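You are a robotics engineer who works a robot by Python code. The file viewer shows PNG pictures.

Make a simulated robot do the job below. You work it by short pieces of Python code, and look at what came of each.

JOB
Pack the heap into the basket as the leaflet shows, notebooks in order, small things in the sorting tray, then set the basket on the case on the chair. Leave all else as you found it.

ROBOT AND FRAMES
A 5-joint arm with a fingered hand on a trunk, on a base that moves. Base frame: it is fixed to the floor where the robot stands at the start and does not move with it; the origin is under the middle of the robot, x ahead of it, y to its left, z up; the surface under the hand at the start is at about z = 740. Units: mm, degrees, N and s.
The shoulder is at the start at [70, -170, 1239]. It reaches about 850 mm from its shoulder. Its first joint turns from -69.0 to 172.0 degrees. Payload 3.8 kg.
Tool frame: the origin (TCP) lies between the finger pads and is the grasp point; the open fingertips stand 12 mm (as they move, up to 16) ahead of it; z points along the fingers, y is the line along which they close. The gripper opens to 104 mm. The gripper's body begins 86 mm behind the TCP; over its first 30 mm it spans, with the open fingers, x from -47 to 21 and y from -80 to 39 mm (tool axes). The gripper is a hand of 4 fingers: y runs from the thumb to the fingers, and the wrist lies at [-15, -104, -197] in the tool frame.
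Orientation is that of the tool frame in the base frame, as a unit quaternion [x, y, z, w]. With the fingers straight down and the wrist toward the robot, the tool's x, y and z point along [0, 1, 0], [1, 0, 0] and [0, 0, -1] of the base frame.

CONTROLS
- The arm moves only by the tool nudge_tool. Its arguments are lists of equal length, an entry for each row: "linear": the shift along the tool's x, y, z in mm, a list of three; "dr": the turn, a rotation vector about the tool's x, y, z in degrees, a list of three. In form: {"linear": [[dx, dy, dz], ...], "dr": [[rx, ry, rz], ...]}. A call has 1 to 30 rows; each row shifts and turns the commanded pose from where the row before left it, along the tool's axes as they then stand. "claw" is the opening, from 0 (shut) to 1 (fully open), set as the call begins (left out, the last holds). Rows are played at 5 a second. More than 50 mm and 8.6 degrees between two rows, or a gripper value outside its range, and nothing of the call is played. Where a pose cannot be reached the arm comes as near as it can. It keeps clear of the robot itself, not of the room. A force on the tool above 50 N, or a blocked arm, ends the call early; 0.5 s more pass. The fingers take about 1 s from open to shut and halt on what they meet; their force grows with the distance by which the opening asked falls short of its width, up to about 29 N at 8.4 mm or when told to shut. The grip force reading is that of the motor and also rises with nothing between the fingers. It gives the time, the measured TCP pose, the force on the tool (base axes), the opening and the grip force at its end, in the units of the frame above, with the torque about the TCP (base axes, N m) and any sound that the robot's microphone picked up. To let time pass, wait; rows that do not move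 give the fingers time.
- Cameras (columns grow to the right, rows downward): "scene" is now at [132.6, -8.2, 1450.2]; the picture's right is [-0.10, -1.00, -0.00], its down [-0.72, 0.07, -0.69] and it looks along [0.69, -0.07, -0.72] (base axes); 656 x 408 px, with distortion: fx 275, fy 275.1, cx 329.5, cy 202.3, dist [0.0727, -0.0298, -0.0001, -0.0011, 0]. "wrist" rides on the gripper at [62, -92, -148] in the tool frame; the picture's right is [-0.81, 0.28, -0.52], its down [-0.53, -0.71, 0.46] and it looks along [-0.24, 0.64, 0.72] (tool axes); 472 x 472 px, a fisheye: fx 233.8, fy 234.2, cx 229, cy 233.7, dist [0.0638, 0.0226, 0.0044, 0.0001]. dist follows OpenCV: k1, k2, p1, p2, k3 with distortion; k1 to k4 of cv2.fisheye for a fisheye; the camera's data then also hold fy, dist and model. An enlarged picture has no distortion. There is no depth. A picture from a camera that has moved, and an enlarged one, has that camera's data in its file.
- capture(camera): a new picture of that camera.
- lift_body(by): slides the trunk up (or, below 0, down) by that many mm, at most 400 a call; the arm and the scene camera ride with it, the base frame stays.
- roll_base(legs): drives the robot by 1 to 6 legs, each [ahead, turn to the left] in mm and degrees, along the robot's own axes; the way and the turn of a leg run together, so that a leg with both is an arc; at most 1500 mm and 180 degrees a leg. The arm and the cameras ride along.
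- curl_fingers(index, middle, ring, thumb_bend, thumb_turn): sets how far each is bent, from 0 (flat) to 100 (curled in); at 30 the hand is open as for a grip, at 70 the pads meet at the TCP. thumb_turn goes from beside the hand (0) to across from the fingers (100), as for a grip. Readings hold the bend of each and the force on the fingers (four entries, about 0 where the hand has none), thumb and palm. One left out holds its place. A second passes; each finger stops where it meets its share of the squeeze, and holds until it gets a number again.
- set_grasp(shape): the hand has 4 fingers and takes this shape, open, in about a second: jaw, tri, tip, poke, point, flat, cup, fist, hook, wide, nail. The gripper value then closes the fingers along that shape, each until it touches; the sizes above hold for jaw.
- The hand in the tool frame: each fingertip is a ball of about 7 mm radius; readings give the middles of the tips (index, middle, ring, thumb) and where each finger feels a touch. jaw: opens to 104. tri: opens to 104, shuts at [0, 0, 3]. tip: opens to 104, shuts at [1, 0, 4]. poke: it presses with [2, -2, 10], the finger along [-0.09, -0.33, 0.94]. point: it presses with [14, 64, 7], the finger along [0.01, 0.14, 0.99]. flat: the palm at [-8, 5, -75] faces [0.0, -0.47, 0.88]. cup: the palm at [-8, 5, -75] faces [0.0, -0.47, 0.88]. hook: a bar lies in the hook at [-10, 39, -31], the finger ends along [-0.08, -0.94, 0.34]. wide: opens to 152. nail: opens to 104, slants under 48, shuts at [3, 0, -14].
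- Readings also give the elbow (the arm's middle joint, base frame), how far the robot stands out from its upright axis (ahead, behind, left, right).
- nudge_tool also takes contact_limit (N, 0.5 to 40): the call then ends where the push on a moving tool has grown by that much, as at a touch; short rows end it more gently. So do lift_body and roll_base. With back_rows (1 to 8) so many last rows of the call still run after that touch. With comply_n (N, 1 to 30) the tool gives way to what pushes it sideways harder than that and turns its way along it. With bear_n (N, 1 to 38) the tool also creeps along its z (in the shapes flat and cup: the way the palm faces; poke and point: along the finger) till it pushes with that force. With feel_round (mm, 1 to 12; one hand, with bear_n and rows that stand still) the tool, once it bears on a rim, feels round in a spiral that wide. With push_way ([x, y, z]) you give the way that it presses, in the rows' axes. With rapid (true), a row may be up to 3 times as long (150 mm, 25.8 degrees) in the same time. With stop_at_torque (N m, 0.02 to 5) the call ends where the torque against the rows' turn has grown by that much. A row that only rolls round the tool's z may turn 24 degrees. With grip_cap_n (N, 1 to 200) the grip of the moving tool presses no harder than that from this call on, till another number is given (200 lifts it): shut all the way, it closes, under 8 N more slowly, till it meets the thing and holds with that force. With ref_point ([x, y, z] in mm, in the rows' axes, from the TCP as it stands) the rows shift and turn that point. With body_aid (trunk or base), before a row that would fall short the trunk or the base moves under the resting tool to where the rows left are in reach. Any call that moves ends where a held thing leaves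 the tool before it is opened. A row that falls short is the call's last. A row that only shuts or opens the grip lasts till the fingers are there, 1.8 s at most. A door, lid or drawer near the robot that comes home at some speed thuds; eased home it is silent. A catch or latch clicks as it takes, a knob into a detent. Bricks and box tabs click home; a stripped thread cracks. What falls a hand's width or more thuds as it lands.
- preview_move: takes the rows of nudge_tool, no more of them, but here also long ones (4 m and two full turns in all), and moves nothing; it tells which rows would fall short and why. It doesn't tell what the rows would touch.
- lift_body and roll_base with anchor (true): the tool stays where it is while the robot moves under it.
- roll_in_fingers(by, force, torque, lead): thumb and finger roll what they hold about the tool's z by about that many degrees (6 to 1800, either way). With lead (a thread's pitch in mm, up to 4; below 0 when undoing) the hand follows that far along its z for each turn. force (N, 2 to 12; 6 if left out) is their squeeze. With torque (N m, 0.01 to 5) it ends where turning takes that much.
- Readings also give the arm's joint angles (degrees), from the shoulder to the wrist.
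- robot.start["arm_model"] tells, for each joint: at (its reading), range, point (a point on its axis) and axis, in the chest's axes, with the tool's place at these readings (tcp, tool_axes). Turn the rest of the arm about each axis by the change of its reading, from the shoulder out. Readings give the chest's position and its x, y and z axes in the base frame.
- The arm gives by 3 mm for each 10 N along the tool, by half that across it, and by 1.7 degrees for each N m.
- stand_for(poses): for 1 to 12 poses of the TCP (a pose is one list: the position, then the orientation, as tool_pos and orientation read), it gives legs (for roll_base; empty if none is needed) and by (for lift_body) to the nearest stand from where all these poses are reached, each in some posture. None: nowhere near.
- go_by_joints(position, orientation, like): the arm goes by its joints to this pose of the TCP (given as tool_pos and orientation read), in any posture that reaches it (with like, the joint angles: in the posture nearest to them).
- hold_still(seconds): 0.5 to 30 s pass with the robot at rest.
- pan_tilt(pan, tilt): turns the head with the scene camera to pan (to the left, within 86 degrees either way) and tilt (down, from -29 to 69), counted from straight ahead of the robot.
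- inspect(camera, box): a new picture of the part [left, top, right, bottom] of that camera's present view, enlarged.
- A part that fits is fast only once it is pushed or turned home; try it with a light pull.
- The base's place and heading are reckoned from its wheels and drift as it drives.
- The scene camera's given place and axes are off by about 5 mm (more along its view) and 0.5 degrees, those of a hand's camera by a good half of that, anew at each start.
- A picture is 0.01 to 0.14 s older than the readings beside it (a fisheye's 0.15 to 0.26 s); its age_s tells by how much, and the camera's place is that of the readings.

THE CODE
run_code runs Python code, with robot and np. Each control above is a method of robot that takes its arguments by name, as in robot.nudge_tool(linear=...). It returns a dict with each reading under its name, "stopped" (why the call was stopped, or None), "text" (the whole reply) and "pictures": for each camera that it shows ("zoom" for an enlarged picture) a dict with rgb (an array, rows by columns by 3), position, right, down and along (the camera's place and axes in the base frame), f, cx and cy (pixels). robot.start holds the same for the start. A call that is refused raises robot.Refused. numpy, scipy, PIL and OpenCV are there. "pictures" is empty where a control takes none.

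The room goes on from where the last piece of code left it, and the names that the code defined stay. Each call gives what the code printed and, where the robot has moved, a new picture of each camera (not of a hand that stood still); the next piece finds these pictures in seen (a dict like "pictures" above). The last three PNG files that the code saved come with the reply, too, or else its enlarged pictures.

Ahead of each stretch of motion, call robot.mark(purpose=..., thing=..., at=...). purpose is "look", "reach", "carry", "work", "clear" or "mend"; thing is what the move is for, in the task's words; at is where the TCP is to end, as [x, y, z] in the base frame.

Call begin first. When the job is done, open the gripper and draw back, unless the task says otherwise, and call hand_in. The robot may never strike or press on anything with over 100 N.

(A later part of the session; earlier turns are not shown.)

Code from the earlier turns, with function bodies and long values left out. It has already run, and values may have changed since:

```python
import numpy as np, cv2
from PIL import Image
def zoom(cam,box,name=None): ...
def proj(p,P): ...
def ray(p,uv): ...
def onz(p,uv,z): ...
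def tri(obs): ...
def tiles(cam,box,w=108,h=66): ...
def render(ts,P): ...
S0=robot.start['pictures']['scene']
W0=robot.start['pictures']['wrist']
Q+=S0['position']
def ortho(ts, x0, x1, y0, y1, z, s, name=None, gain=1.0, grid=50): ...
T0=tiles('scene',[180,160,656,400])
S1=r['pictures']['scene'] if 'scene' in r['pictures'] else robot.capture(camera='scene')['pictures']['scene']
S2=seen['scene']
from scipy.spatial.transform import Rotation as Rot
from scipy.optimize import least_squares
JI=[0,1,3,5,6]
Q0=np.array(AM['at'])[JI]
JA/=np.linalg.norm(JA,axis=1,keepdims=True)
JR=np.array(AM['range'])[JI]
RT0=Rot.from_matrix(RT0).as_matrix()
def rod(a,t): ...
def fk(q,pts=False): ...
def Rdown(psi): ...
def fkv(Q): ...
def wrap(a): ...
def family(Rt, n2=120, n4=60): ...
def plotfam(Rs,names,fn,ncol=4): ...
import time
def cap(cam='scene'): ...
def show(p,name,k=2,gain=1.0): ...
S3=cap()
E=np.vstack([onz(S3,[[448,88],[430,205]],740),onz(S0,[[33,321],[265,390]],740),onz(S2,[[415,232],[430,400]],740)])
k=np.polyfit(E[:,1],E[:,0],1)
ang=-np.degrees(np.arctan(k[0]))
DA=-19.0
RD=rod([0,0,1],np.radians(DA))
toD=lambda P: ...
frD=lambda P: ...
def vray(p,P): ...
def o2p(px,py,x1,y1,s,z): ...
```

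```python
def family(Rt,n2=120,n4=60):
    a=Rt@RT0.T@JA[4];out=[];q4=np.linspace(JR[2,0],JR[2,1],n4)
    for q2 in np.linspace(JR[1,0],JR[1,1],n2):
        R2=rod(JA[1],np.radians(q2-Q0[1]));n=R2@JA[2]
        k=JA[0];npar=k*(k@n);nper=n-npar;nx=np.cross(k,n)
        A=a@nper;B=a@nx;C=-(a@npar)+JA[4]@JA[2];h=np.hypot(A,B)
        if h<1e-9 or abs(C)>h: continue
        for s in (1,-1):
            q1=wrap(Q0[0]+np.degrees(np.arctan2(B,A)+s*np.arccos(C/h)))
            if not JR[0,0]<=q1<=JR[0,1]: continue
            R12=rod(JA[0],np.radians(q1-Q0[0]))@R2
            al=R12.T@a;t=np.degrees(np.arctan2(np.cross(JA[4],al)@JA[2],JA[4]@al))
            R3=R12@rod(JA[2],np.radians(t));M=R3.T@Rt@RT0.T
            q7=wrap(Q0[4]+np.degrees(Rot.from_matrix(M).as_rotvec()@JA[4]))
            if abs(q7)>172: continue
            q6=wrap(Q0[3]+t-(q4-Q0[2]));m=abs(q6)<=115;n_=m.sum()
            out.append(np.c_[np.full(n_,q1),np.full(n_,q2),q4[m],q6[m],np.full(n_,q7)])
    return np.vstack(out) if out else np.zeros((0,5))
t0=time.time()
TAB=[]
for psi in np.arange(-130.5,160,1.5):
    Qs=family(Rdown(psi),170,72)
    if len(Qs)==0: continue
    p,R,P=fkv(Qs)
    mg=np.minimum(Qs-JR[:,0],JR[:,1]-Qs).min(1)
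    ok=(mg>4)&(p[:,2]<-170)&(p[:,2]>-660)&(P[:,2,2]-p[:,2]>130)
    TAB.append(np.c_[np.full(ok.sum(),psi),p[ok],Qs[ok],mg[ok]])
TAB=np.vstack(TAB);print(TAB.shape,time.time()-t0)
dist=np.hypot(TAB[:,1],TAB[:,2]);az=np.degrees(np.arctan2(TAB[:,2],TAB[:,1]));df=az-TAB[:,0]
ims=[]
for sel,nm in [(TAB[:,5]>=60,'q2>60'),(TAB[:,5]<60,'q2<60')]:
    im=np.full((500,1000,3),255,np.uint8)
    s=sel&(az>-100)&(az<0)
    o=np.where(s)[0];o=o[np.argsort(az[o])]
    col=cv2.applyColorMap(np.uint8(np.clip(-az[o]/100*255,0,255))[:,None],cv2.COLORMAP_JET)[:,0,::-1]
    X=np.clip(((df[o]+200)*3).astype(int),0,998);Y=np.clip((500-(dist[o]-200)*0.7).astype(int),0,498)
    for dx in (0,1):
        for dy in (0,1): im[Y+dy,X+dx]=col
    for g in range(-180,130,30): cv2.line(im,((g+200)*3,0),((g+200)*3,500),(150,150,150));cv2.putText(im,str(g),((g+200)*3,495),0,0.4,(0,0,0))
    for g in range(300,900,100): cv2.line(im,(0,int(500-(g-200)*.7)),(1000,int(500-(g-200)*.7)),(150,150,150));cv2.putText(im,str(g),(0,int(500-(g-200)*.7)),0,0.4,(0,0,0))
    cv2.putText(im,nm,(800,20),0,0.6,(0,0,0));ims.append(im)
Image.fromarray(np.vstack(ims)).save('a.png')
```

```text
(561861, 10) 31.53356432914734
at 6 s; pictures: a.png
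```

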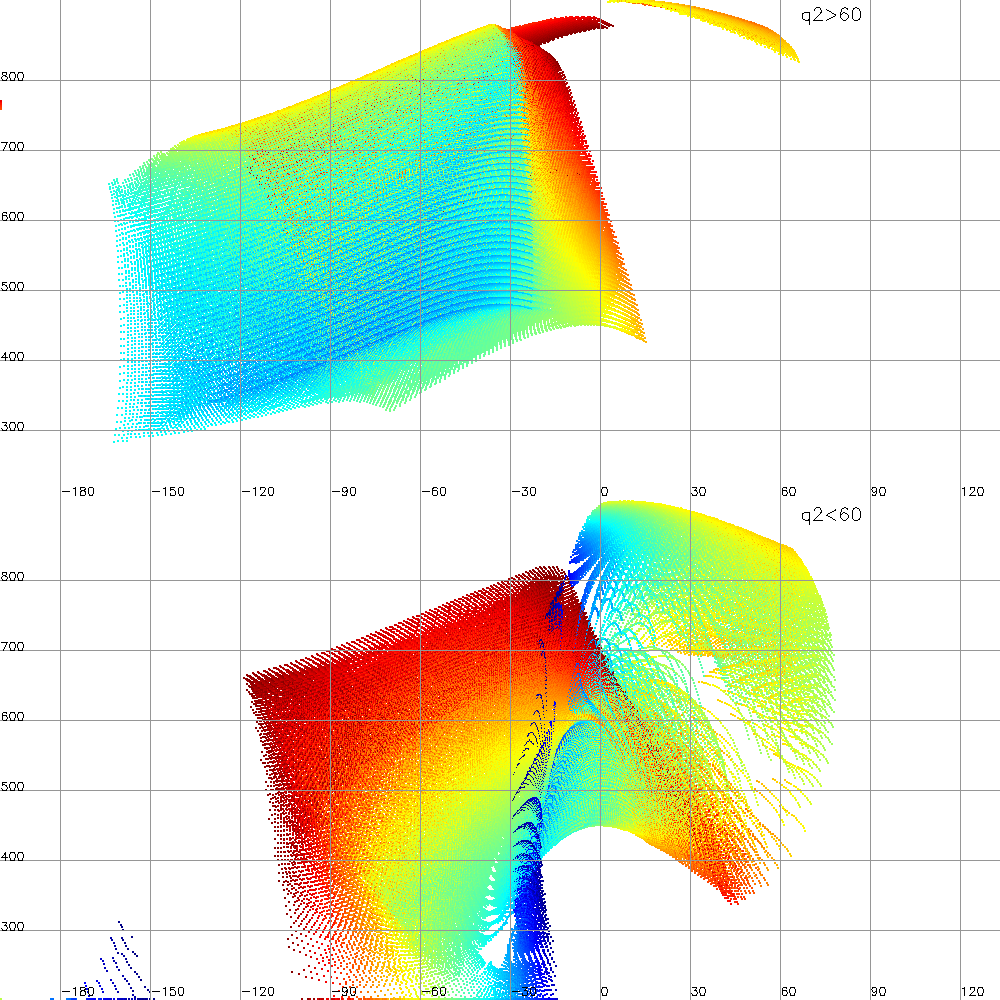

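```python
Rz=lambda a:rod([0,0,1],np.radians(a));Rx=lambda a:rod([1,0,0],np.radians(a));Ry=lambda a:rod([0,1,0],np.radians(a))
G={'R':RD.T.copy(),'t':np.zeros(3)}   # odometry frame -> desk frame
LOG=[robot.start];ST={}
def upd(r):
    if 'tool_pos' not in r: return r
    LOG.append({k:v for k,v in r.items() if k not in('pictures','text')});ST['r']=r;return r
def state():
    r=ST['r'];C=np.array(r['chest axes']).T;c=G['R']@np.array(r['chest position'])+G['t'];Cd=G['R']@C
    return dict(b=np.array([c[0],c[1],np.degrees(np.arctan2(Cd[1,0],Cd[0,0]))]),cz=c[2],q=np.array(r['joint angles'])[JI],
      p=G['R']@np.array(r['tool_pos'])+G['t'],R=G['R']@Rot.from_quat(r['orientation']).as_matrix(),C=Cd,c=c)
upd(robot.hold_still(seconds=0.5))
def yawof(R): return np.degrees(np.arctan2(R[1,1],R[0,1]))
def brief(tag=''):
    r=ST['r'];s=state()
    print(tag,'stop:',r.get('stopped'),'p',s['p'],'yaw %.1f'%yawof(s['R']),'z',np.round(s['R'][:,2]*57.3,1)[:2],'b',s['b'],'cz %.1f'%s['cz'],'q',s['q'],'F',r['force'],'w',r['gripper_width'],'gf',r['gripper_force'],r.get('sound',''))
def ik6(pr,Rr,q0):
    # x,y and rotation in chest axes; z is left to the trunk
    def f(q):
        p,R=fk(q);return np.r_[(p-pr)[:2],Rot.from_matrix(R@Rr.T).as_rotvec()*300]
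    s=least_squares(f,np.clip(q0,JR[:,0]+.01,JR[:,1]-.01),bounds=(JR[:,0],JR[:,1]),xtol=1e-10)
    return s.x,np.linalg.norm(s.fun)
def sens(q):
    p0,R0=fk(q);J=np.zeros((6,5))
    for i in range(5):
        d=np.zeros(5);d[i]=.01;p,R=fk(q+d);J[:3,i]=(p-p0)/.01;J[3:,i]=np.degrees(Rot.from_matrix(R@R0.T).as_rotvec())/.01
    Ji=np.linalg.pinv(J[[0,1,3,4,5]])*np.array([10,10,2,2,5])
    return np.abs(Ji).max(),np.abs(J[2]@Ji).max()
HS=np.array([[-10,-25,-100,45],[-15,-70,-150,45],[62,-92,-148,24]],float)
def spheres(q,b,cz):
    p,R,P=fk(q,True);S=[np.r_[P[1],70]]
    for t in (.35,.7,1): S.append(np.r_[P[1]+(P[2]-P[1])*t,62])
    for t in (.25,.5,.75,1): S.append(np.r_[P[2]+(P[3]-P[2])*t,52])
    for h in HS: S.append(np.r_[p+R@h[:3],h[3]])
    for y in (-50,50): S.append(np.r_[p+R@[-5,y*.8,-30],22])
    S=np.array(S);S[:,:3]=S[:,:3]@Rz(b[2]).T+[b[0],b[1],cz];return S
BOX={'desk':([220,-620,700],[1000,790,745]),'wall':([975,-700,740],[1100,800,2000]),'leaf':([395,553,740],[835,760,880]),'leaf2':([395,620,740],[835,760,1005]),'cab':([-820,780,0],[1200,1300,1500]),'basket':([555,-590,740],[930,-295,890])}
def clear(q,b,cz,skip=(),n=None):
    S=spheres(q,b,cz)[:n];best=(1e9,'')
    for k,(lo,hi) in BOX.items():
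        if k in skip: continue
        d=(np.linalg.norm(np.maximum(np.maximum(np.array(lo)-S[:,:3],S[:,:3]-np.array(hi)),0),axis=1)-S[:,3])
        if d.min()<best[0]: best=(round(d.min()),k,int(d.argmin()))
    return best
def baseok(b):
    b=np.atleast_2d(b)
    return (b[:,0]<=UMAX)&(b[:,0]>-200)&(b[:,1]<370)&(np.hypot(b[:,0]-300,b[:,1]+550)>440)&(b[:,2]>-60)&(b[:,2]<112)
UMAX=45
def solve(P,R,b,q0):
    Rb=Rz(b[2]);pr=Rb.T@(np.array(P,float)-[b[0],b[1],0]);q,e=ik6(pr,Rb.T@R,q0);return q,P[2]-fk(q)[0][2],e
def turnopts(P,psi,xy,qref=None,href=None,n=6,R=None,pr=True):
    # options with the base only turning at xy
    d=np.array(P[:2])-xy;D=np.hypot(*d);A=np.degrees(np.arctan2(d[1],d[0]))
    m=(abs(dist-D)<12)&(abs(wrap(df-(A-psi)))<1.5);idx=np.where(m)[0];out=[];used=[]
    if R is None: R=Rdown(psi)
    for i in idx[np.argsort(-TAB[idx,9])]:
        h=wrap(A-az[i]);key=(round(h/5),TAB[i,5]>60,round(TAB[i,4]/40))
        if key in used: continue
        used.append(key);b=np.array([xy[0],xy[1],h])
        if not -60<h<112: continue
        q,cz,e=solve(P,R,b,TAB[i,4:9])
        if e>.5 or cz>1420: continue
        mg=np.minimum(q-JR[:,0],JR[:,1]-q).min();s=sens(q);cl=clear(q,b,cz,n=8)
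        c=max(0,15-mg)*.3+max(0,s[0]-5)*.25+max(0,40-cl[0])*.1
        if qref is not None: c+=abs(q-qref).max()/50
        if href is not None: c+=abs(h-href)/25
        out.append(dict(c=c,b=b,q=q,cz=cz,mg=mg,s=s,cl=cl))
    out.sort(key=lambda o:o['c'])
    if pr:
        for o in out[:n]: print('  c%.1f h%.0f'%(o['c'],o['b'][2]),np.round(o['q']),'cz%.0f mg%.0f'%(o['cz'],o['mg']),np.round(o['s']),o['cl'])
    return out
brief()
for nm,P,ys in [('box',[303,379,750],[154,64]),('bclip0',[315,182,750],[167]),('marker',[461,333,750],[32]),('pen',[776,119,750],[-5]),('boxslot',[725,335,760],[-14,166,76]),('clipslot',[600,365,760],[-14,166]),('handle',[650,321,785],[76])]:
    for xy in ([0,0],[30,150]):
        for y in ys:
            print(nm,xy,y);turnopts(P,y,np.array(xy,float),n=2)
```

```text
stop: None p [ 578.1 -162.9  904.4] yaw 19.0 z [0. 0.] b [ 0.3  0.5 19. ] cz 1240.1 q [-53.  132.5 113.4 -23.4 132.5] F [1.1, 0.0, 0.8] w 103.5 gf 0.1 
box [0, 0] 154
  c0.0 h84 [-45. 126. 115.  19.  71.] cz1056 mg21 [ 4. 14.] (150, 'desk', 7)
  c0.0 h82 [-41. 130. 116.  22.  74.] cz1023 mg17 [ 5. 18.] (150, 'desk', 7)
box [0, 0] 64
  c0.7 h103 [-37.  46. 121. -63.  74.] cz1239 mg23 [ 8. 32.] (150, 'desk', 7)
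  c0.8 h100 [-31.  39. 119. -63.  64.] cz1250 mg25 [ 8. 34.] (150, 'desk', 7)
box [30, 150] 154
  c1.5 h75 [-54. 122. 134.   0.  55.] cz1102 mg10 [ 4. 12.] (150, 'desk', 7)
  c2.0 h72 [-50. 127. 136.   2.  59.] cz1077 mg8 [ 4. 15.] (150, 'desk', 7)
box [30, 150] 64
  c7.0 h46 [-22. -19. 113. -57. -30.] cz1284 mg4 [20. 93.] (150, 'desk', 7)
  c7.9 h52 [-24. -14. 116. -57. -21.] cz1280 mg9 [ 30. 146.] (150, 'desk', 7)
bclip0 [0, 0] 167
  c0.9 h65 [-54. 134. 128.  18.  44.] cz1090 mg12 [ 3. 15.] (150, 'desk', 7)
  c1.7 h62 [-49. 138. 129.  21.  47.] cz1059 mg9 [ 4. 20.] (150, 'desk', 7)
bclip0 [30, 150] 167
  c3.2 h46 [-62. 142. 137.   9.  29.] cz1106 mg4 [ 4. 20.] (150, 'desk', 7)
  c3.6 h44 [-59. 144. 139.  11.  31.] cz1090 mg3 [ 5. 23.] (150, 'desk', 7)
marker [0, 0] 32
  c0.4 h87 [-19.  37.  99. -63.  73.] cz1292 mg45 [ 7. 32.] (150, 'desk', 7)
  c0.4 h87 [-19.  38.  99. -63.  74.] cz1294 mg45 [ 7. 32.] (150, 'desk', 7)
marker [30, 150] 32
  c0.8 h68 [-29.  37. 128. -74.  62.] cz1209 mg16 [ 8. 29.] (150, 'desk', 7)
  c1.2 h75 [-40.  51. 130. -72.  84.] cz1203 mg14 [ 8. 25.] (150, 'desk', 7)
pen [0, 0] -5
  c2.4 h53 [ 33.  31.  40. -49.  46.] cz1260 mg38 [15. 43.] (150, 'desk', 7)
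  c2.5 h49 [ 33.  29.  53. -61.  43.] cz1203 mg51 [15. 65.] (150, 'desk', 7)
pen [30, 150] -5
  c5.8 h33 [ 32.  22.  43. -44.  32.] cz1291 mg41 [28. 74.] (150, 'desk', 7)
  c7.5 h112 [-66.  43.  29.   9. 153.] cz1256 mg0 [17. 24.] (150, 'desk', 7)
boxslot [0, 0] -14
  c0.7 h79 [ 30.  42.  44. -69.  73.] cz1223 mg42 [ 8. 28.] (160, 'desk', 7)
  c0.8 h83 [ 30.  42.  31. -59.  76.] cz1265 mg29 [ 8. 18.] (160, 'desk', 7)
boxslot [0, 0] 166
boxslot [0, 0] 76
  c0.5 h107 [-51.  73.  26.  45.  98.] cz1167 mg15 [ 6. 21.] (160, 'desk', 7)
  c0.5 h111 [-50.  69.  17.  51.  97.] cz1161 mg15 [ 7. 25.] (160, 'desk', 7)
boxslot [30, 150] -14
  c0.8 h67 [ 12.  37.  62. -66.  76.] cz1297 mg49 [ 8. 29.] (160, 'desk', 7)
  c0.9 h61 [ 17.  36.  78. -83.  68.] cz1202 mg32 [ 8. 40.] (140, 'desk', 3)
boxslot [30, 150] 166
boxslot [30, 150] 76
  c0.0 h104 [-45.  57.  23.  48.  78.] cz1271 mg21 [ 5. 15.] (160, 'desk', 7)
  c0.0 h102 [-47.  59.  29.  44.  79.] cz1271 mg19 [ 5. 14.] (160, 'desk', 7)
clipslot [0, 0] -14
  c0.3 h82 [ 14.  38.  77. -91.  86.] cz1217 mg24 [ 6. 35.] (141, 'leaf', 7)
  c0.6 h87 [ 10.  38.  62. -76.  93.] cz1301 mg39 [ 7. 25.] (141, 'leaf', 7)
clipslot [0, 0] 166
  c2.7 h86 [-59. 119.  38.  95.  49.] cz965 mg7 [ 7. 39.] (155, 'desk', 0)
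  c3.0 h88 [-60. 116.  38.  93.  48.] cz988 mg6 [ 6. 32.] (160, 'desk', 7)
clipslot [30, 150] -14
  c0.3 h77 [-10.  37.  86. -79.  97.] cz1315 mg36 [ 6. 27.] (141, 'leaf', 7)
  c0.5 h82 [-12.  37.  77. -71. 102.] cz1357 mg44 [ 7. 26.] (141, 'leaf', 7)
clipslot [30, 150] 166
  c1.1 h61 [-55. 135.  71.  75.  43.] cz1004 mg11 [ 4. 29.] (160, 'desk', 7)
  c1.8 h63 [-57. 133.  71.  73.  41.] cz1027 mg9 [ 4. 24.] (160, 'desk', 7)
handle [0, 0] 76
  c0.0 h111 [-46.  60.  36.  30.  86.] cz1313 mg20 [ 5. 13.] (185, 'desk', 7)
  c0.0 h107 [-48.  63.  43.  27.  87.] cz1305 mg18 [ 5. 12.] (185, 'desk', 7)
handle [30, 150] 76
  c0.0 h104 [-40.  47.  30.  37.  68.] cz1389 mg26 [ 5. 13.] (185, 'desk', 7)
  c0.0 h102 [-42.  49.  36.  33.  68.] cz1385 mg24 [ 4. 13.] (185, 'desk', 7)
at 6 s; pictures: scene, wrist
```

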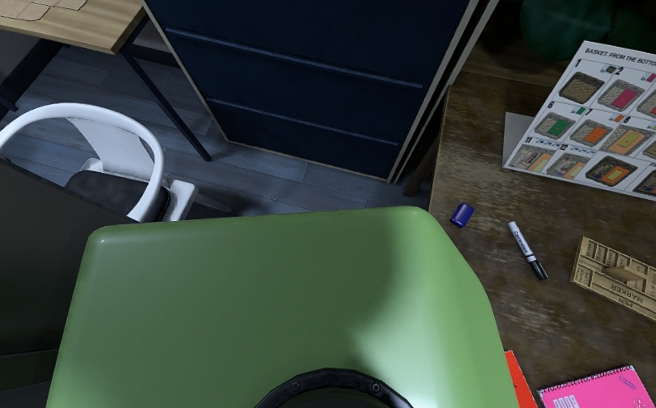

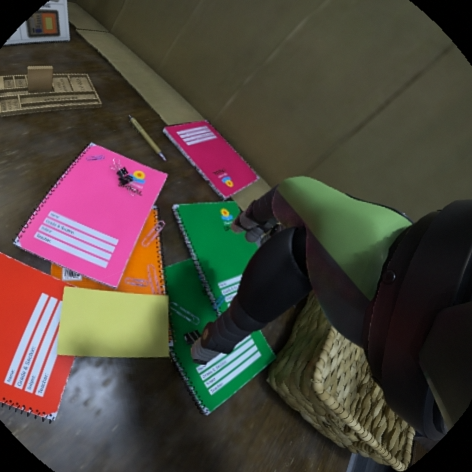

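```python
CAL={'scene':np.zeros(6),'wrist':np.zeros(6)}
KF=[];BASEID=[0];GS={0:np.zeros(3)}   # drift of each base stop (dx,dy,deg) in the desk frame
def Gof(g):
    return Rz(g[2])@RD.T,np.array([g[0],g[1],0.])
def setG(g):
    GS[BASEID[0]]=np.array(g,float);G['R'],G['t']=Gof(g)
def campose(k,cal=None,g=None):
    t=k['tiles'][0];d=(cal or CAL)[k['cam']];R_,t_=Gof(GS[k['bid']] if g is None else g)
    Rc=k['Rc'];return R_@(t['position']+Rc@d[:3])+t_,R_@Rc@Rot.from_rotvec(np.radians(d[3:])).as_matrix()
def fixed(k):
    p,R=campose(k);return [dict(t,position=p,right=R[:,0],down=R[:,1],along=R[:,2]) for t in k['tiles']]
def mk(cam,ts,keep=True,tag=''):
    t=ts[0];Rc=Rot.from_matrix(np.c_[t['right'],t['down'],t['along']]).as_matrix()
    k=dict(cam=cam,tiles=ts,bid=BASEID[0],Rc=Rc,tag=tag,r=LOG[-1])
    if keep: KF.append(k);k['i']=len(KF)-1
    return k
def grab(cam,box=None,k=3,keep=True,tag=''):
    W,H=(656,408) if cam=='scene' else (472,472)
    if box is None: box=[0,0,W,H]
    w,h=W/k,H/k
    box=list(box)
    if box[2]-box[0]<w: c=(box[0]+box[2])/2;box[0]=c-w/2;box[2]=c+w/2
    if box[3]-box[1]<h: c=(box[1]+box[3])/2;box[1]=c-h/2;box[3]=c+h/2
    if box[0]<0: box[2]=min(W,max(box[2],w));box[0]=0
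    if box[1]<0: box[3]=min(H,max(box[3],h));box[1]=0
    if box[2]>W: box[0]=max(0,min(box[0],W-w));box[2]=W
    if box[3]>H: box[1]=max(0,min(box[1],H-h));box[3]=H
    return mk(cam,tiles(cam,box,w,h),keep,tag)
def grabat(cam,P,rad,k=5,keep=True,tag=''):
    c=mk(cam,[cap(cam)],False);P=np.array(P,float)
    uv=proj(fixed(c)[0],[P+[a*rad,b*rad,0] for a in(-1,0,1) for b in(-1,0,1)])
    return grab(cam,[uv[:,0].min(),uv[:,1].min(),uv[:,0].max(),uv[:,1].max()],k,keep,tag)
K0=mk('scene',T0,tag='start')
t0=time.time();K1=grab('wrist',[0,40,300,440],4.5,tag='start');print(len(K1['tiles']),time.time()-t0)
t=K1['tiles'][3];print(t['f'],t['cx'],t['cy'],t['rgb'].shape,t['along'],[np.round(x['along'],3) for x in K1['tiles'][:3]])
ortho(fixed(K1),350,1000,-400,400,752,1.6,'a.png',1.1);
```

```text
20 16.360318660736084
548.9 790.7 -27.1 (472, 472, 3) [ 0.6 -0.2 -0.7] [array([ 0.6, -0.2, -0.7]), array([ 0.6, -0.2, -0.7]), array([ 0.6, -0.2, -0.7])]
at 6 s; pictures: a.png
```

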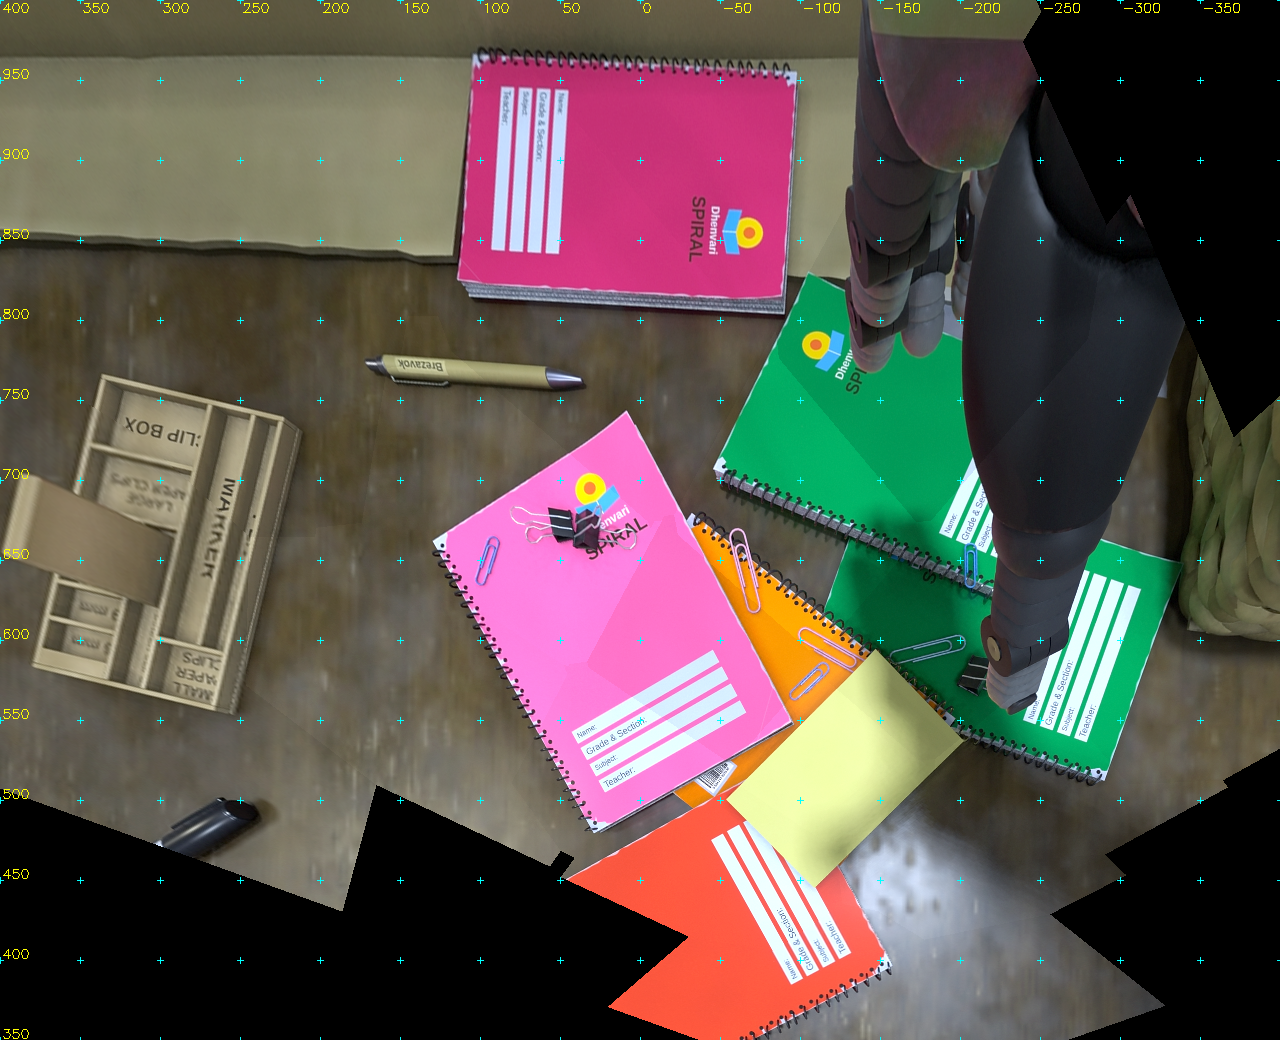

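```python
K2=grab('scene',[425,180,656,408],4,tag='left')
a=ortho(fixed(K2),250,360,325,435,750,6,None,1.6,grid=10)
b=ortho(fixed(K0),250,360,325,435,750,6,None,1.6,grid=10)
Image.fromarray(np.hstack([a,b])).save('a.png')
a=ortho(fixed(K2),390,530,240,420,749,4,None,1.3,grid=20)
b=ortho(fixed(K0),390,530,240,420,749,4,None,1.3,grid=20)
Image.fromarray(np.hstack([a,b])).save('b.png')
print(campose(K2)[0],campose(K0)[0])
```

```text
[  32.6   71.2 1422. ] [ 128.    35.4 1450.2]
at 6 s; pictures: a.png, b.png
```

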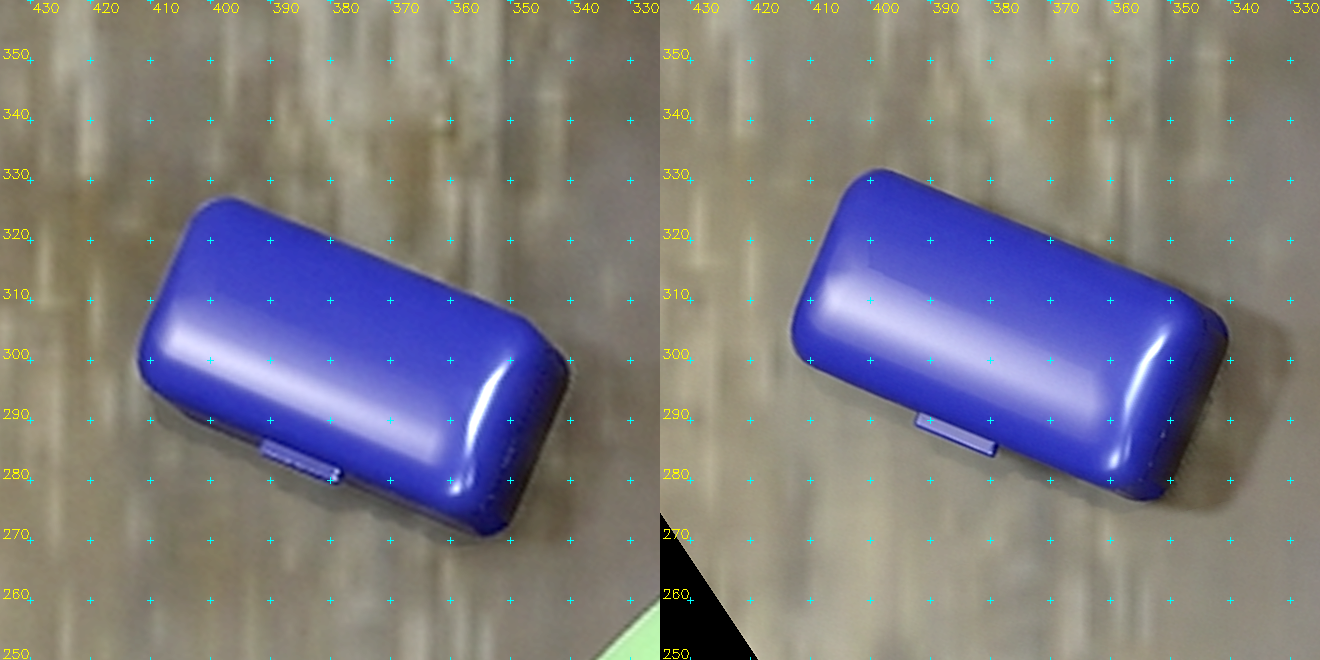

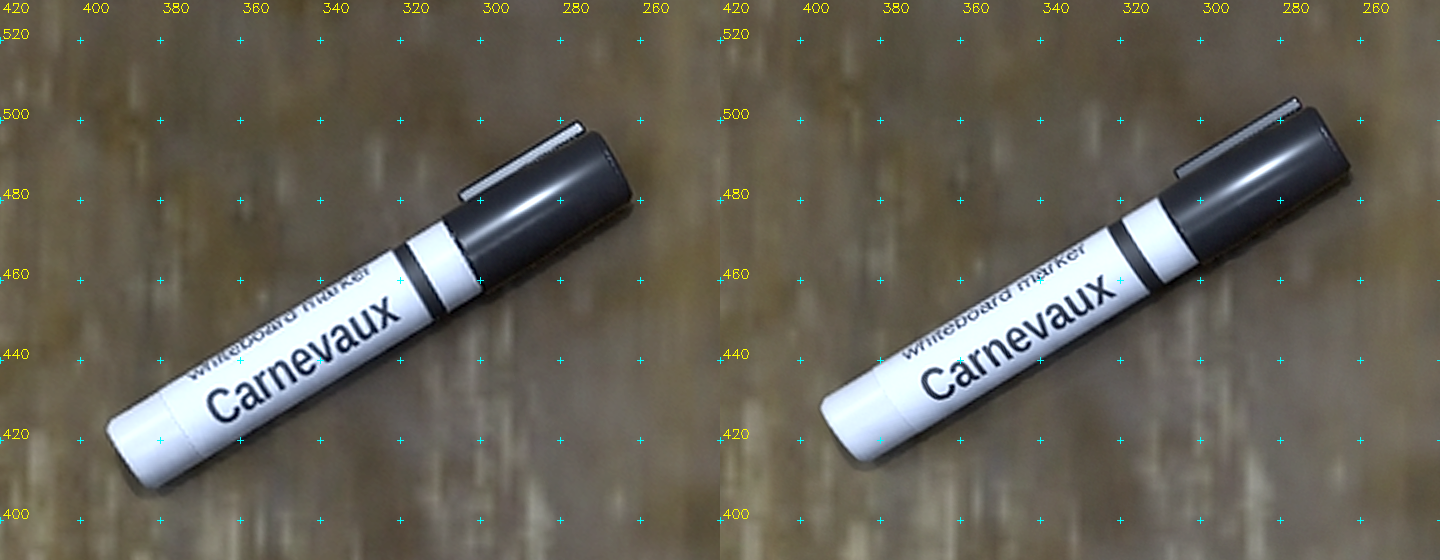

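```python
def tobase(P): return [float(x) for x in np.round(G['R'].T@(np.array(P,float)-G['t']),1)]
def mark(purpose,thing,P): robot.mark(purpose=purpose,thing=thing,at=tobase(P))
def drive(legs,**kw):
    r=robot.roll_base(legs=[[float(a),float(b)] for a,b in legs],**kw);upd(r)
    g=GS[BASEID[0]].copy();BASEID[0]+=1;setG(g);return r
def turnto(h,**kw): return drive([[0,wrap(h-state()['b'][2])]],**kw)
def lift(by,**kw): return upd(robot.lift_body(by=float(by),**kw))
def zto(z,**kw): return lift(z-state()['p'][2],**kw)
def rows_from(poses):
    lin=[];dr=[]
    for (p0,R0),(p1,R1) in zip(poses[:-1],poses[1:]):
        lin.append([float(x) for x in R0.T@(p1-p0)]);dr.append([float(x) for x in np.degrees(Rot.from_matrix(R0.T@R1).as_rotvec())])
    return lin,dr
def jpath(qs,vl=42,va=7.5,ease=True,minrows=1):
    qs=np.array(qs,float);D=np.vstack([np.linspace(a,b,60,endpoint=False) for a,b in zip(qs[:-1],qs[1:])]+[qs[-1:]])
    p,R,_=fkv(D);dl=np.linalg.norm(np.diff(p,axis=0),axis=1);da=np.degrees(Rot.from_matrix(R[:-1].transpose(0,2,1)@R[1:]).magnitude())
    s=np.r_[0,np.cumsum(np.maximum(np.maximum(dl/vl,da/va),np.abs(np.diff(D,axis=0)).max(1)/11)+1e-9)]
    n=max(minrows,int(np.ceil(s[-1]+(1.4 if ease else 0))));w=np.ones(n)
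    if ease and n>=4: w[[0,-1]]=.5;w[[1,-2]]=.8
    t=np.r_[0,np.cumsum(w)]/w.sum()*s[-1]
    return np.array([np.interp(t,s,D[:,i]) for i in range(5)]).T
def pathinfo(Qp,b=None,cz=None,skip=()):
    s=state();b=s['b'] if b is None else b;cz=s['cz'] if cz is None else cz
    p,R,_=fkv(Qp);cl=min(clear(q,b,cz,skip) for q in Qp)
    print('rows',len(Qp)-1,'z %.0f..%.0f'%(p[:,2].min()+cz,p[:,2].max()+cz),'tilt max %.0f'%np.degrees(np.arccos(-R[:,2,2].max())),'clear',cl)
    return p[:,2].min()+cz,cl
def armto(qs,claw=None,dry=False,vl=42,va=7.5,minrows=1,**kw):
    s=state();qs=np.atleast_2d(qs);Qp=jpath(np.vstack([s['q'],qs]),vl,va,minrows=minrows);pathinfo(Qp)
    lin,dr=rows_from([fk(q) for q in Qp])
    if dry:
        print(robot.preview_move(linear=lin[:30],dr=dr[:30])['text'][:400]);return
    if claw is not None: kw['claw']=float(claw)
    for i in range(0,len(lin),30):
        r=upd(robot.nudge_tool(linear=lin[i:i+30],dr=dr[i:i+30],**kw))
        if r['stopped']: break
    return r
def head(P):
    s=state();d=s['C'].T@(np.array(P,float)-s['c'])-[55,0,215]
    pan=np.clip(np.degrees(np.arctan2(d[1],d[0])),-86,86);tilt=np.clip(np.degrees(np.arctan2(-d[2],np.hypot(d[0],d[1]))),-29,69)
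    return upd(robot.pan_tilt(pan=float(pan),tilt=float(tilt)))
mark('reach','clip box',[301,377,755])
turnto(83);brief()
q,cz,e=solve([301,377,755],Rdown(156.5),state()['b'],np.array([-45,126,115,19,71.]));print(q,cz,e)
armto(q,dry=True)
```

```text
stop: None p [381.8 463.8 903.9] yaw 85.3 z [-0.1  0.1] b [ 0.5  1.  85.3] cz 1240.1 q [-53.  132.3 113.5 -23.4 132.3] F [0.0, -0.7, -0.7] w 103.5 gf 0.0 
[-46.9 125.3 114.5  19.8  67.8] 1072.5889407214233 1.6268289069671336e-13
rows 12 z 902..923 tilt max 6 clear (53, 'leaf', 12)
every row is in reach
fingertips at the last pose, as now bent (base frame): [[361.0, 293.0, 919.0], [371.0, 306.0, 918.0], [383.0, 319.0, 922.0], [451.0, 218.0, 920.0]]
at 10 s; pictures: scene, wrist
```

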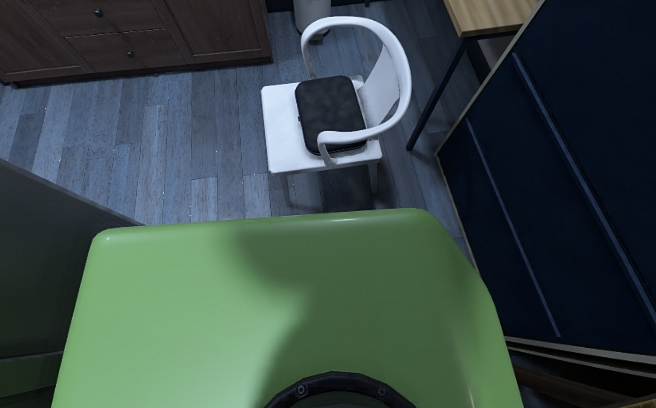

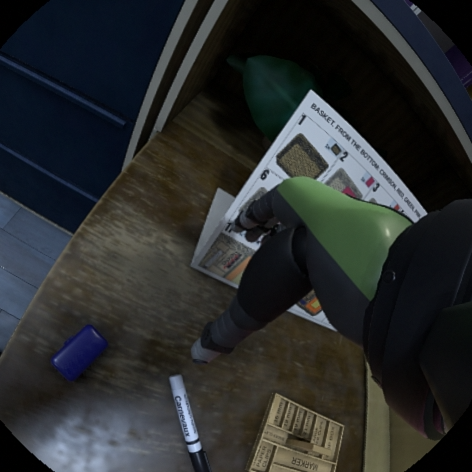

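```python
KC=grab('scene',[245,5,430,215],3.5,tag='chair')
ortho(fixed(KC),-1300,-450,-150,700,450,1.2,'c.png',1.6,grid=100)
K3=grab('wrist',[20,250,400,472],3.5,tag='w')
mark('reach','clip box',[301,377,755])
upd(robot.set_grasp(shape='tri'))
armto(q,claw=0.6);brief();print(ST['r']['fingertips'],ST['r']['bend'])
head([450,330,750])
K4=grab('wrist',[0,60,380,472],3,tag='w');K5=grab('scene',[120,60,600,380],3.5,tag='s')
ortho(fixed(K4),200,800,100,600,742,1.6,'a.png',1.1);ortho(fixed(K5),200,800,-100,600,742,1.6,'b.png',1.1);
```

```text
rows 12 z 902..923 tilt max 6 clear (53, 'leaf', 12)
 stop: None p [299.  375.3 921. ] yaw 156.5 z [-0.  -0.2] b [-0.5 -0.1 85.3] cz 1238.8 q [-46.7 125.5 114.7  19.9  68.2] F [0.4, 0.1, 0.2] w 62.2 gf 0.0 
[[8.4, 37.5, 4.8], [-7.8, 37.7, 3.6], [-25.0, -7.4, -55.0], [-0.1, -40.0, 3.4]] [46.0, 46.0, 95.0, 47.0, 100.0]
at 16 s; pictures: scene, wrist, c.png, a.png, b.png
```

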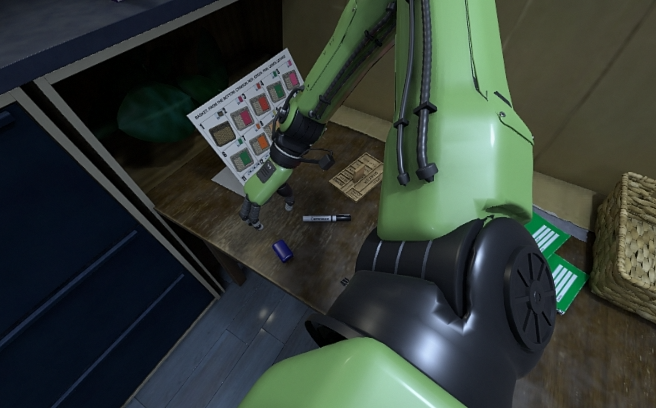

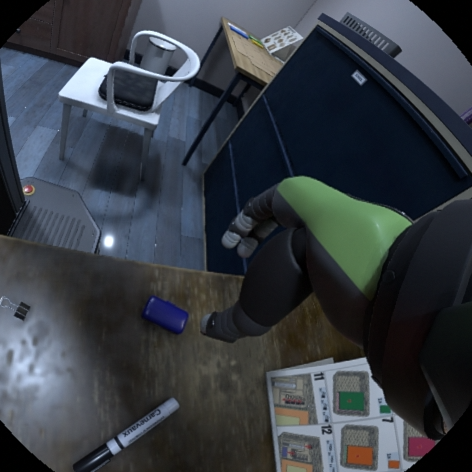

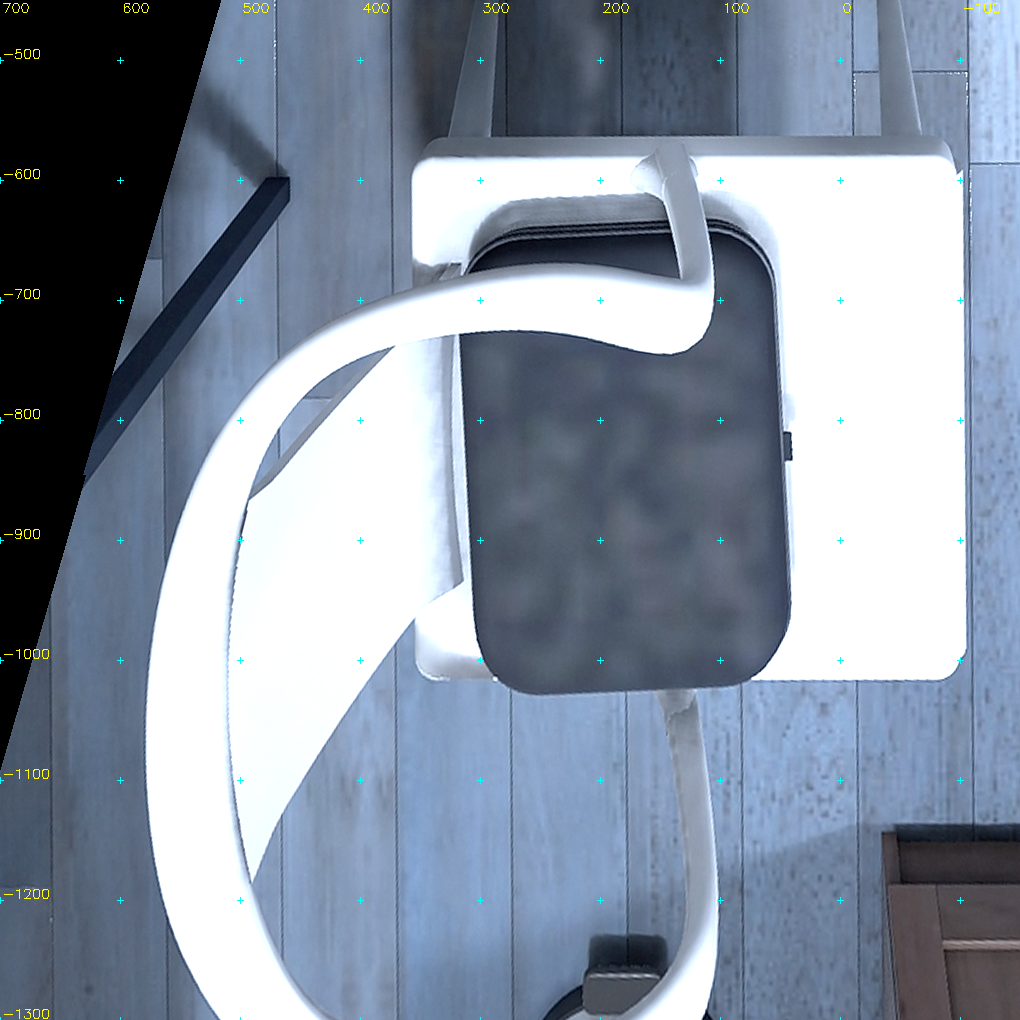

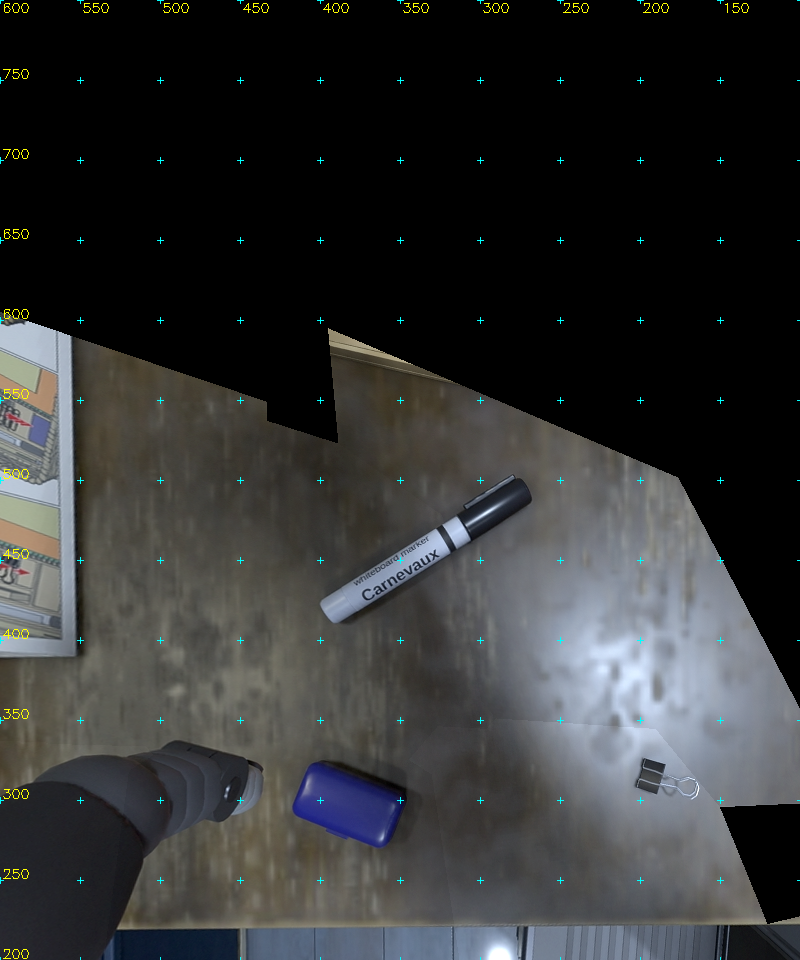

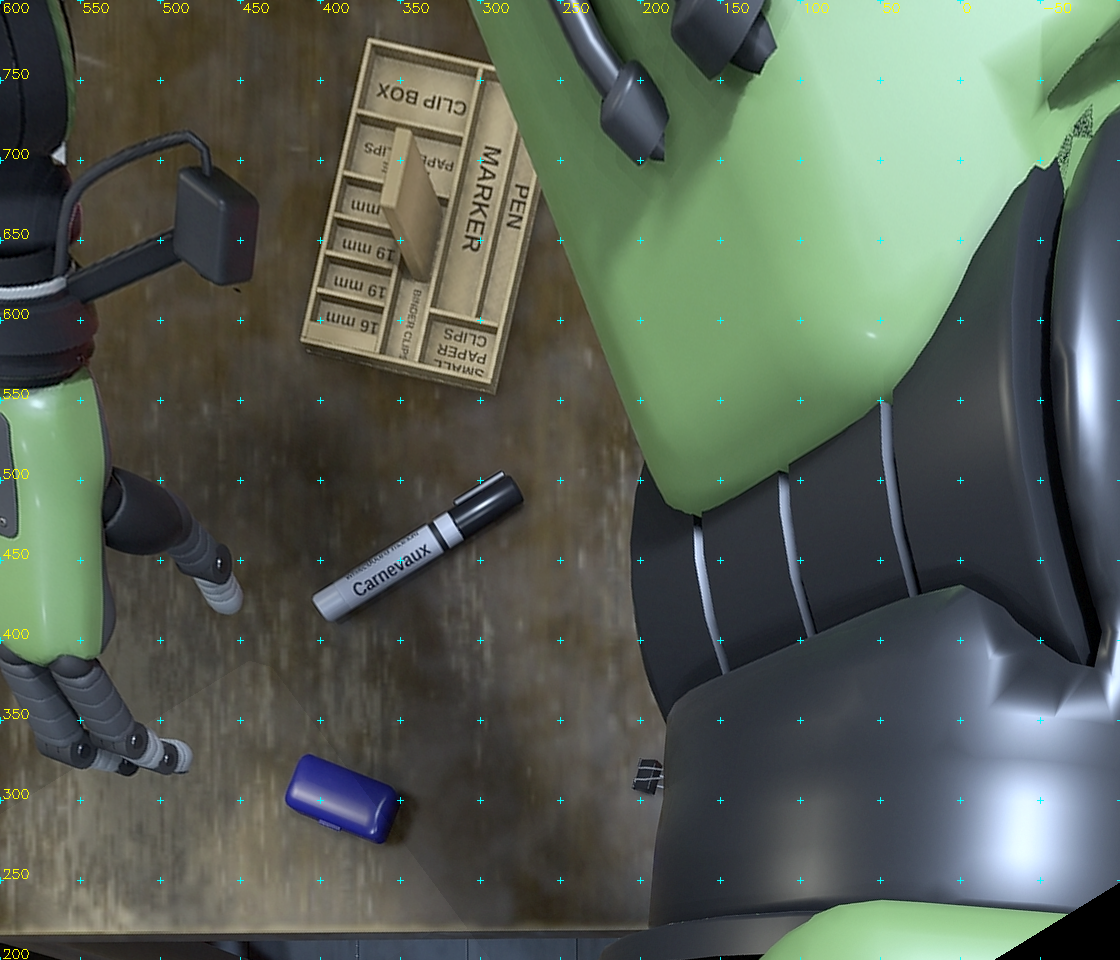

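```python
zto(805);brief()
K6=grab('wrist',[0,130,330,472],3,tag='w')
EXT=(225,960,-560,550);SC=1.5
def orth_raw(k,z,ext=EXT,s=SC):
    x0,x1,y0,y1=ext;W=int((y1-y0)*s);H=int((x1-x0)*s);u,v=np.meshgrid(np.arange(W),np.arange(H))
    return render(fixed(k),np.dstack([x1-v/s,y1-u/s,np.full(u.shape,float(z))]))
def prep(k,z=741):
    if 'o' in k: return
    im=orth_raw(k,z);g=np.log(im.astype(np.float32).mean(2)+12)
    val=cv2.erode((im.max(2)>0).astype(np.uint8),np.ones((13,13),np.uint8))
    hp=cv2.GaussianBlur(g,(0,0),1.2)-cv2.GaussianBlur(g,(0,0),6)
    hsv=cv2.cvtColor(im,cv2.COLOR_RGB2HSV)
    obj=((hsv[...,1]>150)&(hsv[...,2]>60))|(np.abs(hp)>0.33)|((hsv[...,0]>35)&(hsv[...,0]<90)&(hsv[...,1]>70))
    k['o']=hp*val;k['val']=val;k['obj']=cv2.blur(obj.astype(np.float32),(41,41))>0.02;k['oz']=z;k['op']=campose(k)
def camdir(k,P):
    p,R=k['op'];d=(P-p)@R;return d/np.linalg.norm(d,axis=1,keepdims=True)
MT={}
def match(a,b,sr=24,hw=22,step=20):
    prep(a);prep(b);A=a['o'];B=b['o'];H,W=A.shape;out=[]
    va=cv2.erode(a['val'],np.ones((2*hw+1,)*2,np.uint8));vb=cv2.erode(b['val'],np.ones((2*hw+1,)*2,np.uint8))
    for y in range(hw+sr,H-hw-sr,step):
        for x in range(hw+sr,W-hw-sr,step):
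            if not(va[y,x] and vb[y,x]): continue
            T=A[y-hw:y+hw+1,x-hw:x+hw+1]
            if T.std()<0.008: continue
            C=cv2.matchTemplate(B[y-hw-sr:y+hw+sr+1,x-hw-sr:x+hw+sr+1],T,cv2.TM_CCOEFF_NORMED)
            _,m,_,(j,i)=cv2.minMaxLoc(C)
            if m<0.62 or not(1<i<2*sr-1 and 1<j<2*sr-1): continue
            C2=C.copy();C2[max(0,i-6):i+7,max(0,j-6):j+7]=-1
            if C2.max()>m-0.08: continue
            dx=.5*(C[i,j-1]-C[i,j+1])/(C[i,j-1]-2*m+C[i,j+1]);dy=.5*(C[i-1,j]-C[i+1,j])/(C[i-1,j]-2*m+C[i+1,j])
            out.append([x,y,x+j-sr+dx,y+i-sr+dy,a['obj'][y,x] or b['obj'][y,x]])
    if len(out)<6: return 0
    o=np.array(out,float);f=lambda xy,z:np.c_[EXT[1]-xy[:,1]/SC,EXT[3]-xy[:,0]/SC,np.full(len(xy),z)]
    Pa=f(o[:,:2],a['oz']);MT[(a['i'],b['i'])]=dict(a=camdir(a,Pa),b=camdir(b,f(o[:,2:4],b['oz'])),obj=o[:,4]>0,P=Pa);return len(o),int((o[:,4]==0).sum())
ks=[K0,K1,K2,K3,K4,K5,K6]
for i,a in enumerate(ks):
    for b in ks[i+1:]: print(a['i'],b['i'],match(a,b),end='; ')
ZD=[740.]
def resid(cal,gs,zd,keys):
    out=[];cp={}
    for key in keys:
        m=MT[key]
        for i in key:
            if i not in cp: cp[i]=campose(KF[i],cal,gs[KF[i]['bid']])
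        (pa,Ra),(pb,Rb)=cp[key[0]],cp[key[1]];da=m['a']@Ra.T;db=m['b']@Rb.T
        e=(pa+da*((zd-pa[2])/da[:,2])[:,None]-pb-db*((zd-pb[2])/db[:,2])[:,None])[:,:2]
        t=da[:,:2]/da[:,2:]-db[:,:2]/db[:,2:];t/=np.linalg.norm(t,axis=1,keepdims=True)+1e-9
        e=np.c_[e[:,0]*t[:,1]-e[:,1]*t[:,0],(e*t).sum(1)*(~m['obj'])]
        out.append(e)
    return out
EXTRA=[]
def BA(keys=None,docal=True,bids=None,pr=True):
    keys=list(MT) if keys is None else keys
    if bids is None: bids=sorted({KF[i]['bid'] for k in keys for i in k}-{0})
    def un(x):
        gs=dict(GS)
        for n,b in enumerate(bids): gs[b]=x[3*n:3*n+3]
        y=x[3*len(bids):]
        return ({'scene':y[:6],'wrist':y[6:12]},gs,y[12]) if docal else (CAL,gs,ZD[0])
    def f(x,sc):
        cal,gs,zd=un(x);r=resid(cal,gs,zd,keys);o=[]
        for e in r:
            n=np.linalg.norm(e,axis=1,keepdims=True)/sc+1e-9;o.append((e*np.sqrt(np.log1p(n*n))/n*min(1,(60/len(e))**.5)).ravel()/0.6)
        if docal:
            o+=[cal['scene']/[5,5,7,.5,.5,.5],cal['wrist']/[3,3,4,.3,.3,.3],[(zd-740)/5]]+[g(cal,gs,zd) for g in EXTRA]
        return np.concatenate(o)
    x=np.concatenate([GS[b] for b in bids]+([CAL['scene'],CAL['wrist'],ZD] if docal else []))
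    for sc in (5,1.5,.6): s=least_squares(f,x,args=(sc,),diff_step=None,x_scale='jac');x=s.x
    cal,gs,zd=un(x);GS.update({b:np.array(gs[b]) for b in bids});CAL.update({k:np.array(v) for k,v in cal.items()});ZD[0]=zd;setG(GS[BASEID[0]])
    if pr:
        with np.printoptions(precision=2):
            sd=np.sqrt(np.diag(np.linalg.pinv(s.jac.T@s.jac)))
            if docal: print('cal',CAL,'zd %.1f'%zd,'sd',sd[-13:])
            print({b:GS[b] for b in bids[-4:]},'med',{k:(len(e),round(float(np.median(np.linalg.norm(e,axis=1))),2)) for k,e in list(zip(keys,resid(cal,gs,zd,keys)))[-16:]})
BA()
```

```text
stop: None p [300.1 375.4 806. ] yaw 156.5 z [-0.  -0.2] b [-0.4 -0.6 85.3] cz 1124.6 q [-46.8 125.4 114.7  19.7  68. ] F [-0.4, -0.1, -0.4] w 62.2 gf 0.0 
0 1 (691, 357); 0 2 (826, 627); 0 4 (453, 391); 0 5 (259, 231); 0 6 (785, 535); 0 7 (157, 133); 1 2 (181, 145); 1 4 (15, 3); 1 5 0; 1 6 (23, 3); 1 7 0; 2 4 (353, 295); 2 5 (198, 182); 2 6 (527, 332); 2 7 (98, 82); 4 5 (179, 128); 4 6 (403, 304); 4 7 (79, 60); 5 6 (230, 195); 5 7 (214, 183); 6 7 (133, 107); cal {'scene': array([-0.09,  9.04,  7.66,  0.02,  0.29, -0.05]), 'wrist': array([-4.23,  2.97,  4.73,  0.23, -0.19,  0.26])} zd 731.8 sd [0.2  0.38 0.39 0.02 0.01 0.01 0.26 0.25 0.34 0.02 0.02 0.01 0.43]
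{1: array([ 0.57, -0.39, -0.91])} med {(0, 5): (259, 0.74), (0, 6): (785, 0.19), (0, 7): (157, 1.9), (1, 2): (181, 0.28), (1, 4): (15, 0.53), (1, 6): (23, 0.21), (2, 4): (353, 0.26), (2, 5): (198, 0.73), (2, 6): (527, 0.14), (2, 7): (98, 2.2), (4, 5): (179, 0.6), (4, 6): (403, 0.32), (4, 7): (79, 2.65), (5, 6): (230, 0.64), (5, 7): (214, 2.29), (6, 7): (133, 1.97)}
at 18 s; pictures: scene, wrist, 144_zoom.png, 145_zoom.png, 146_zoom.png
```

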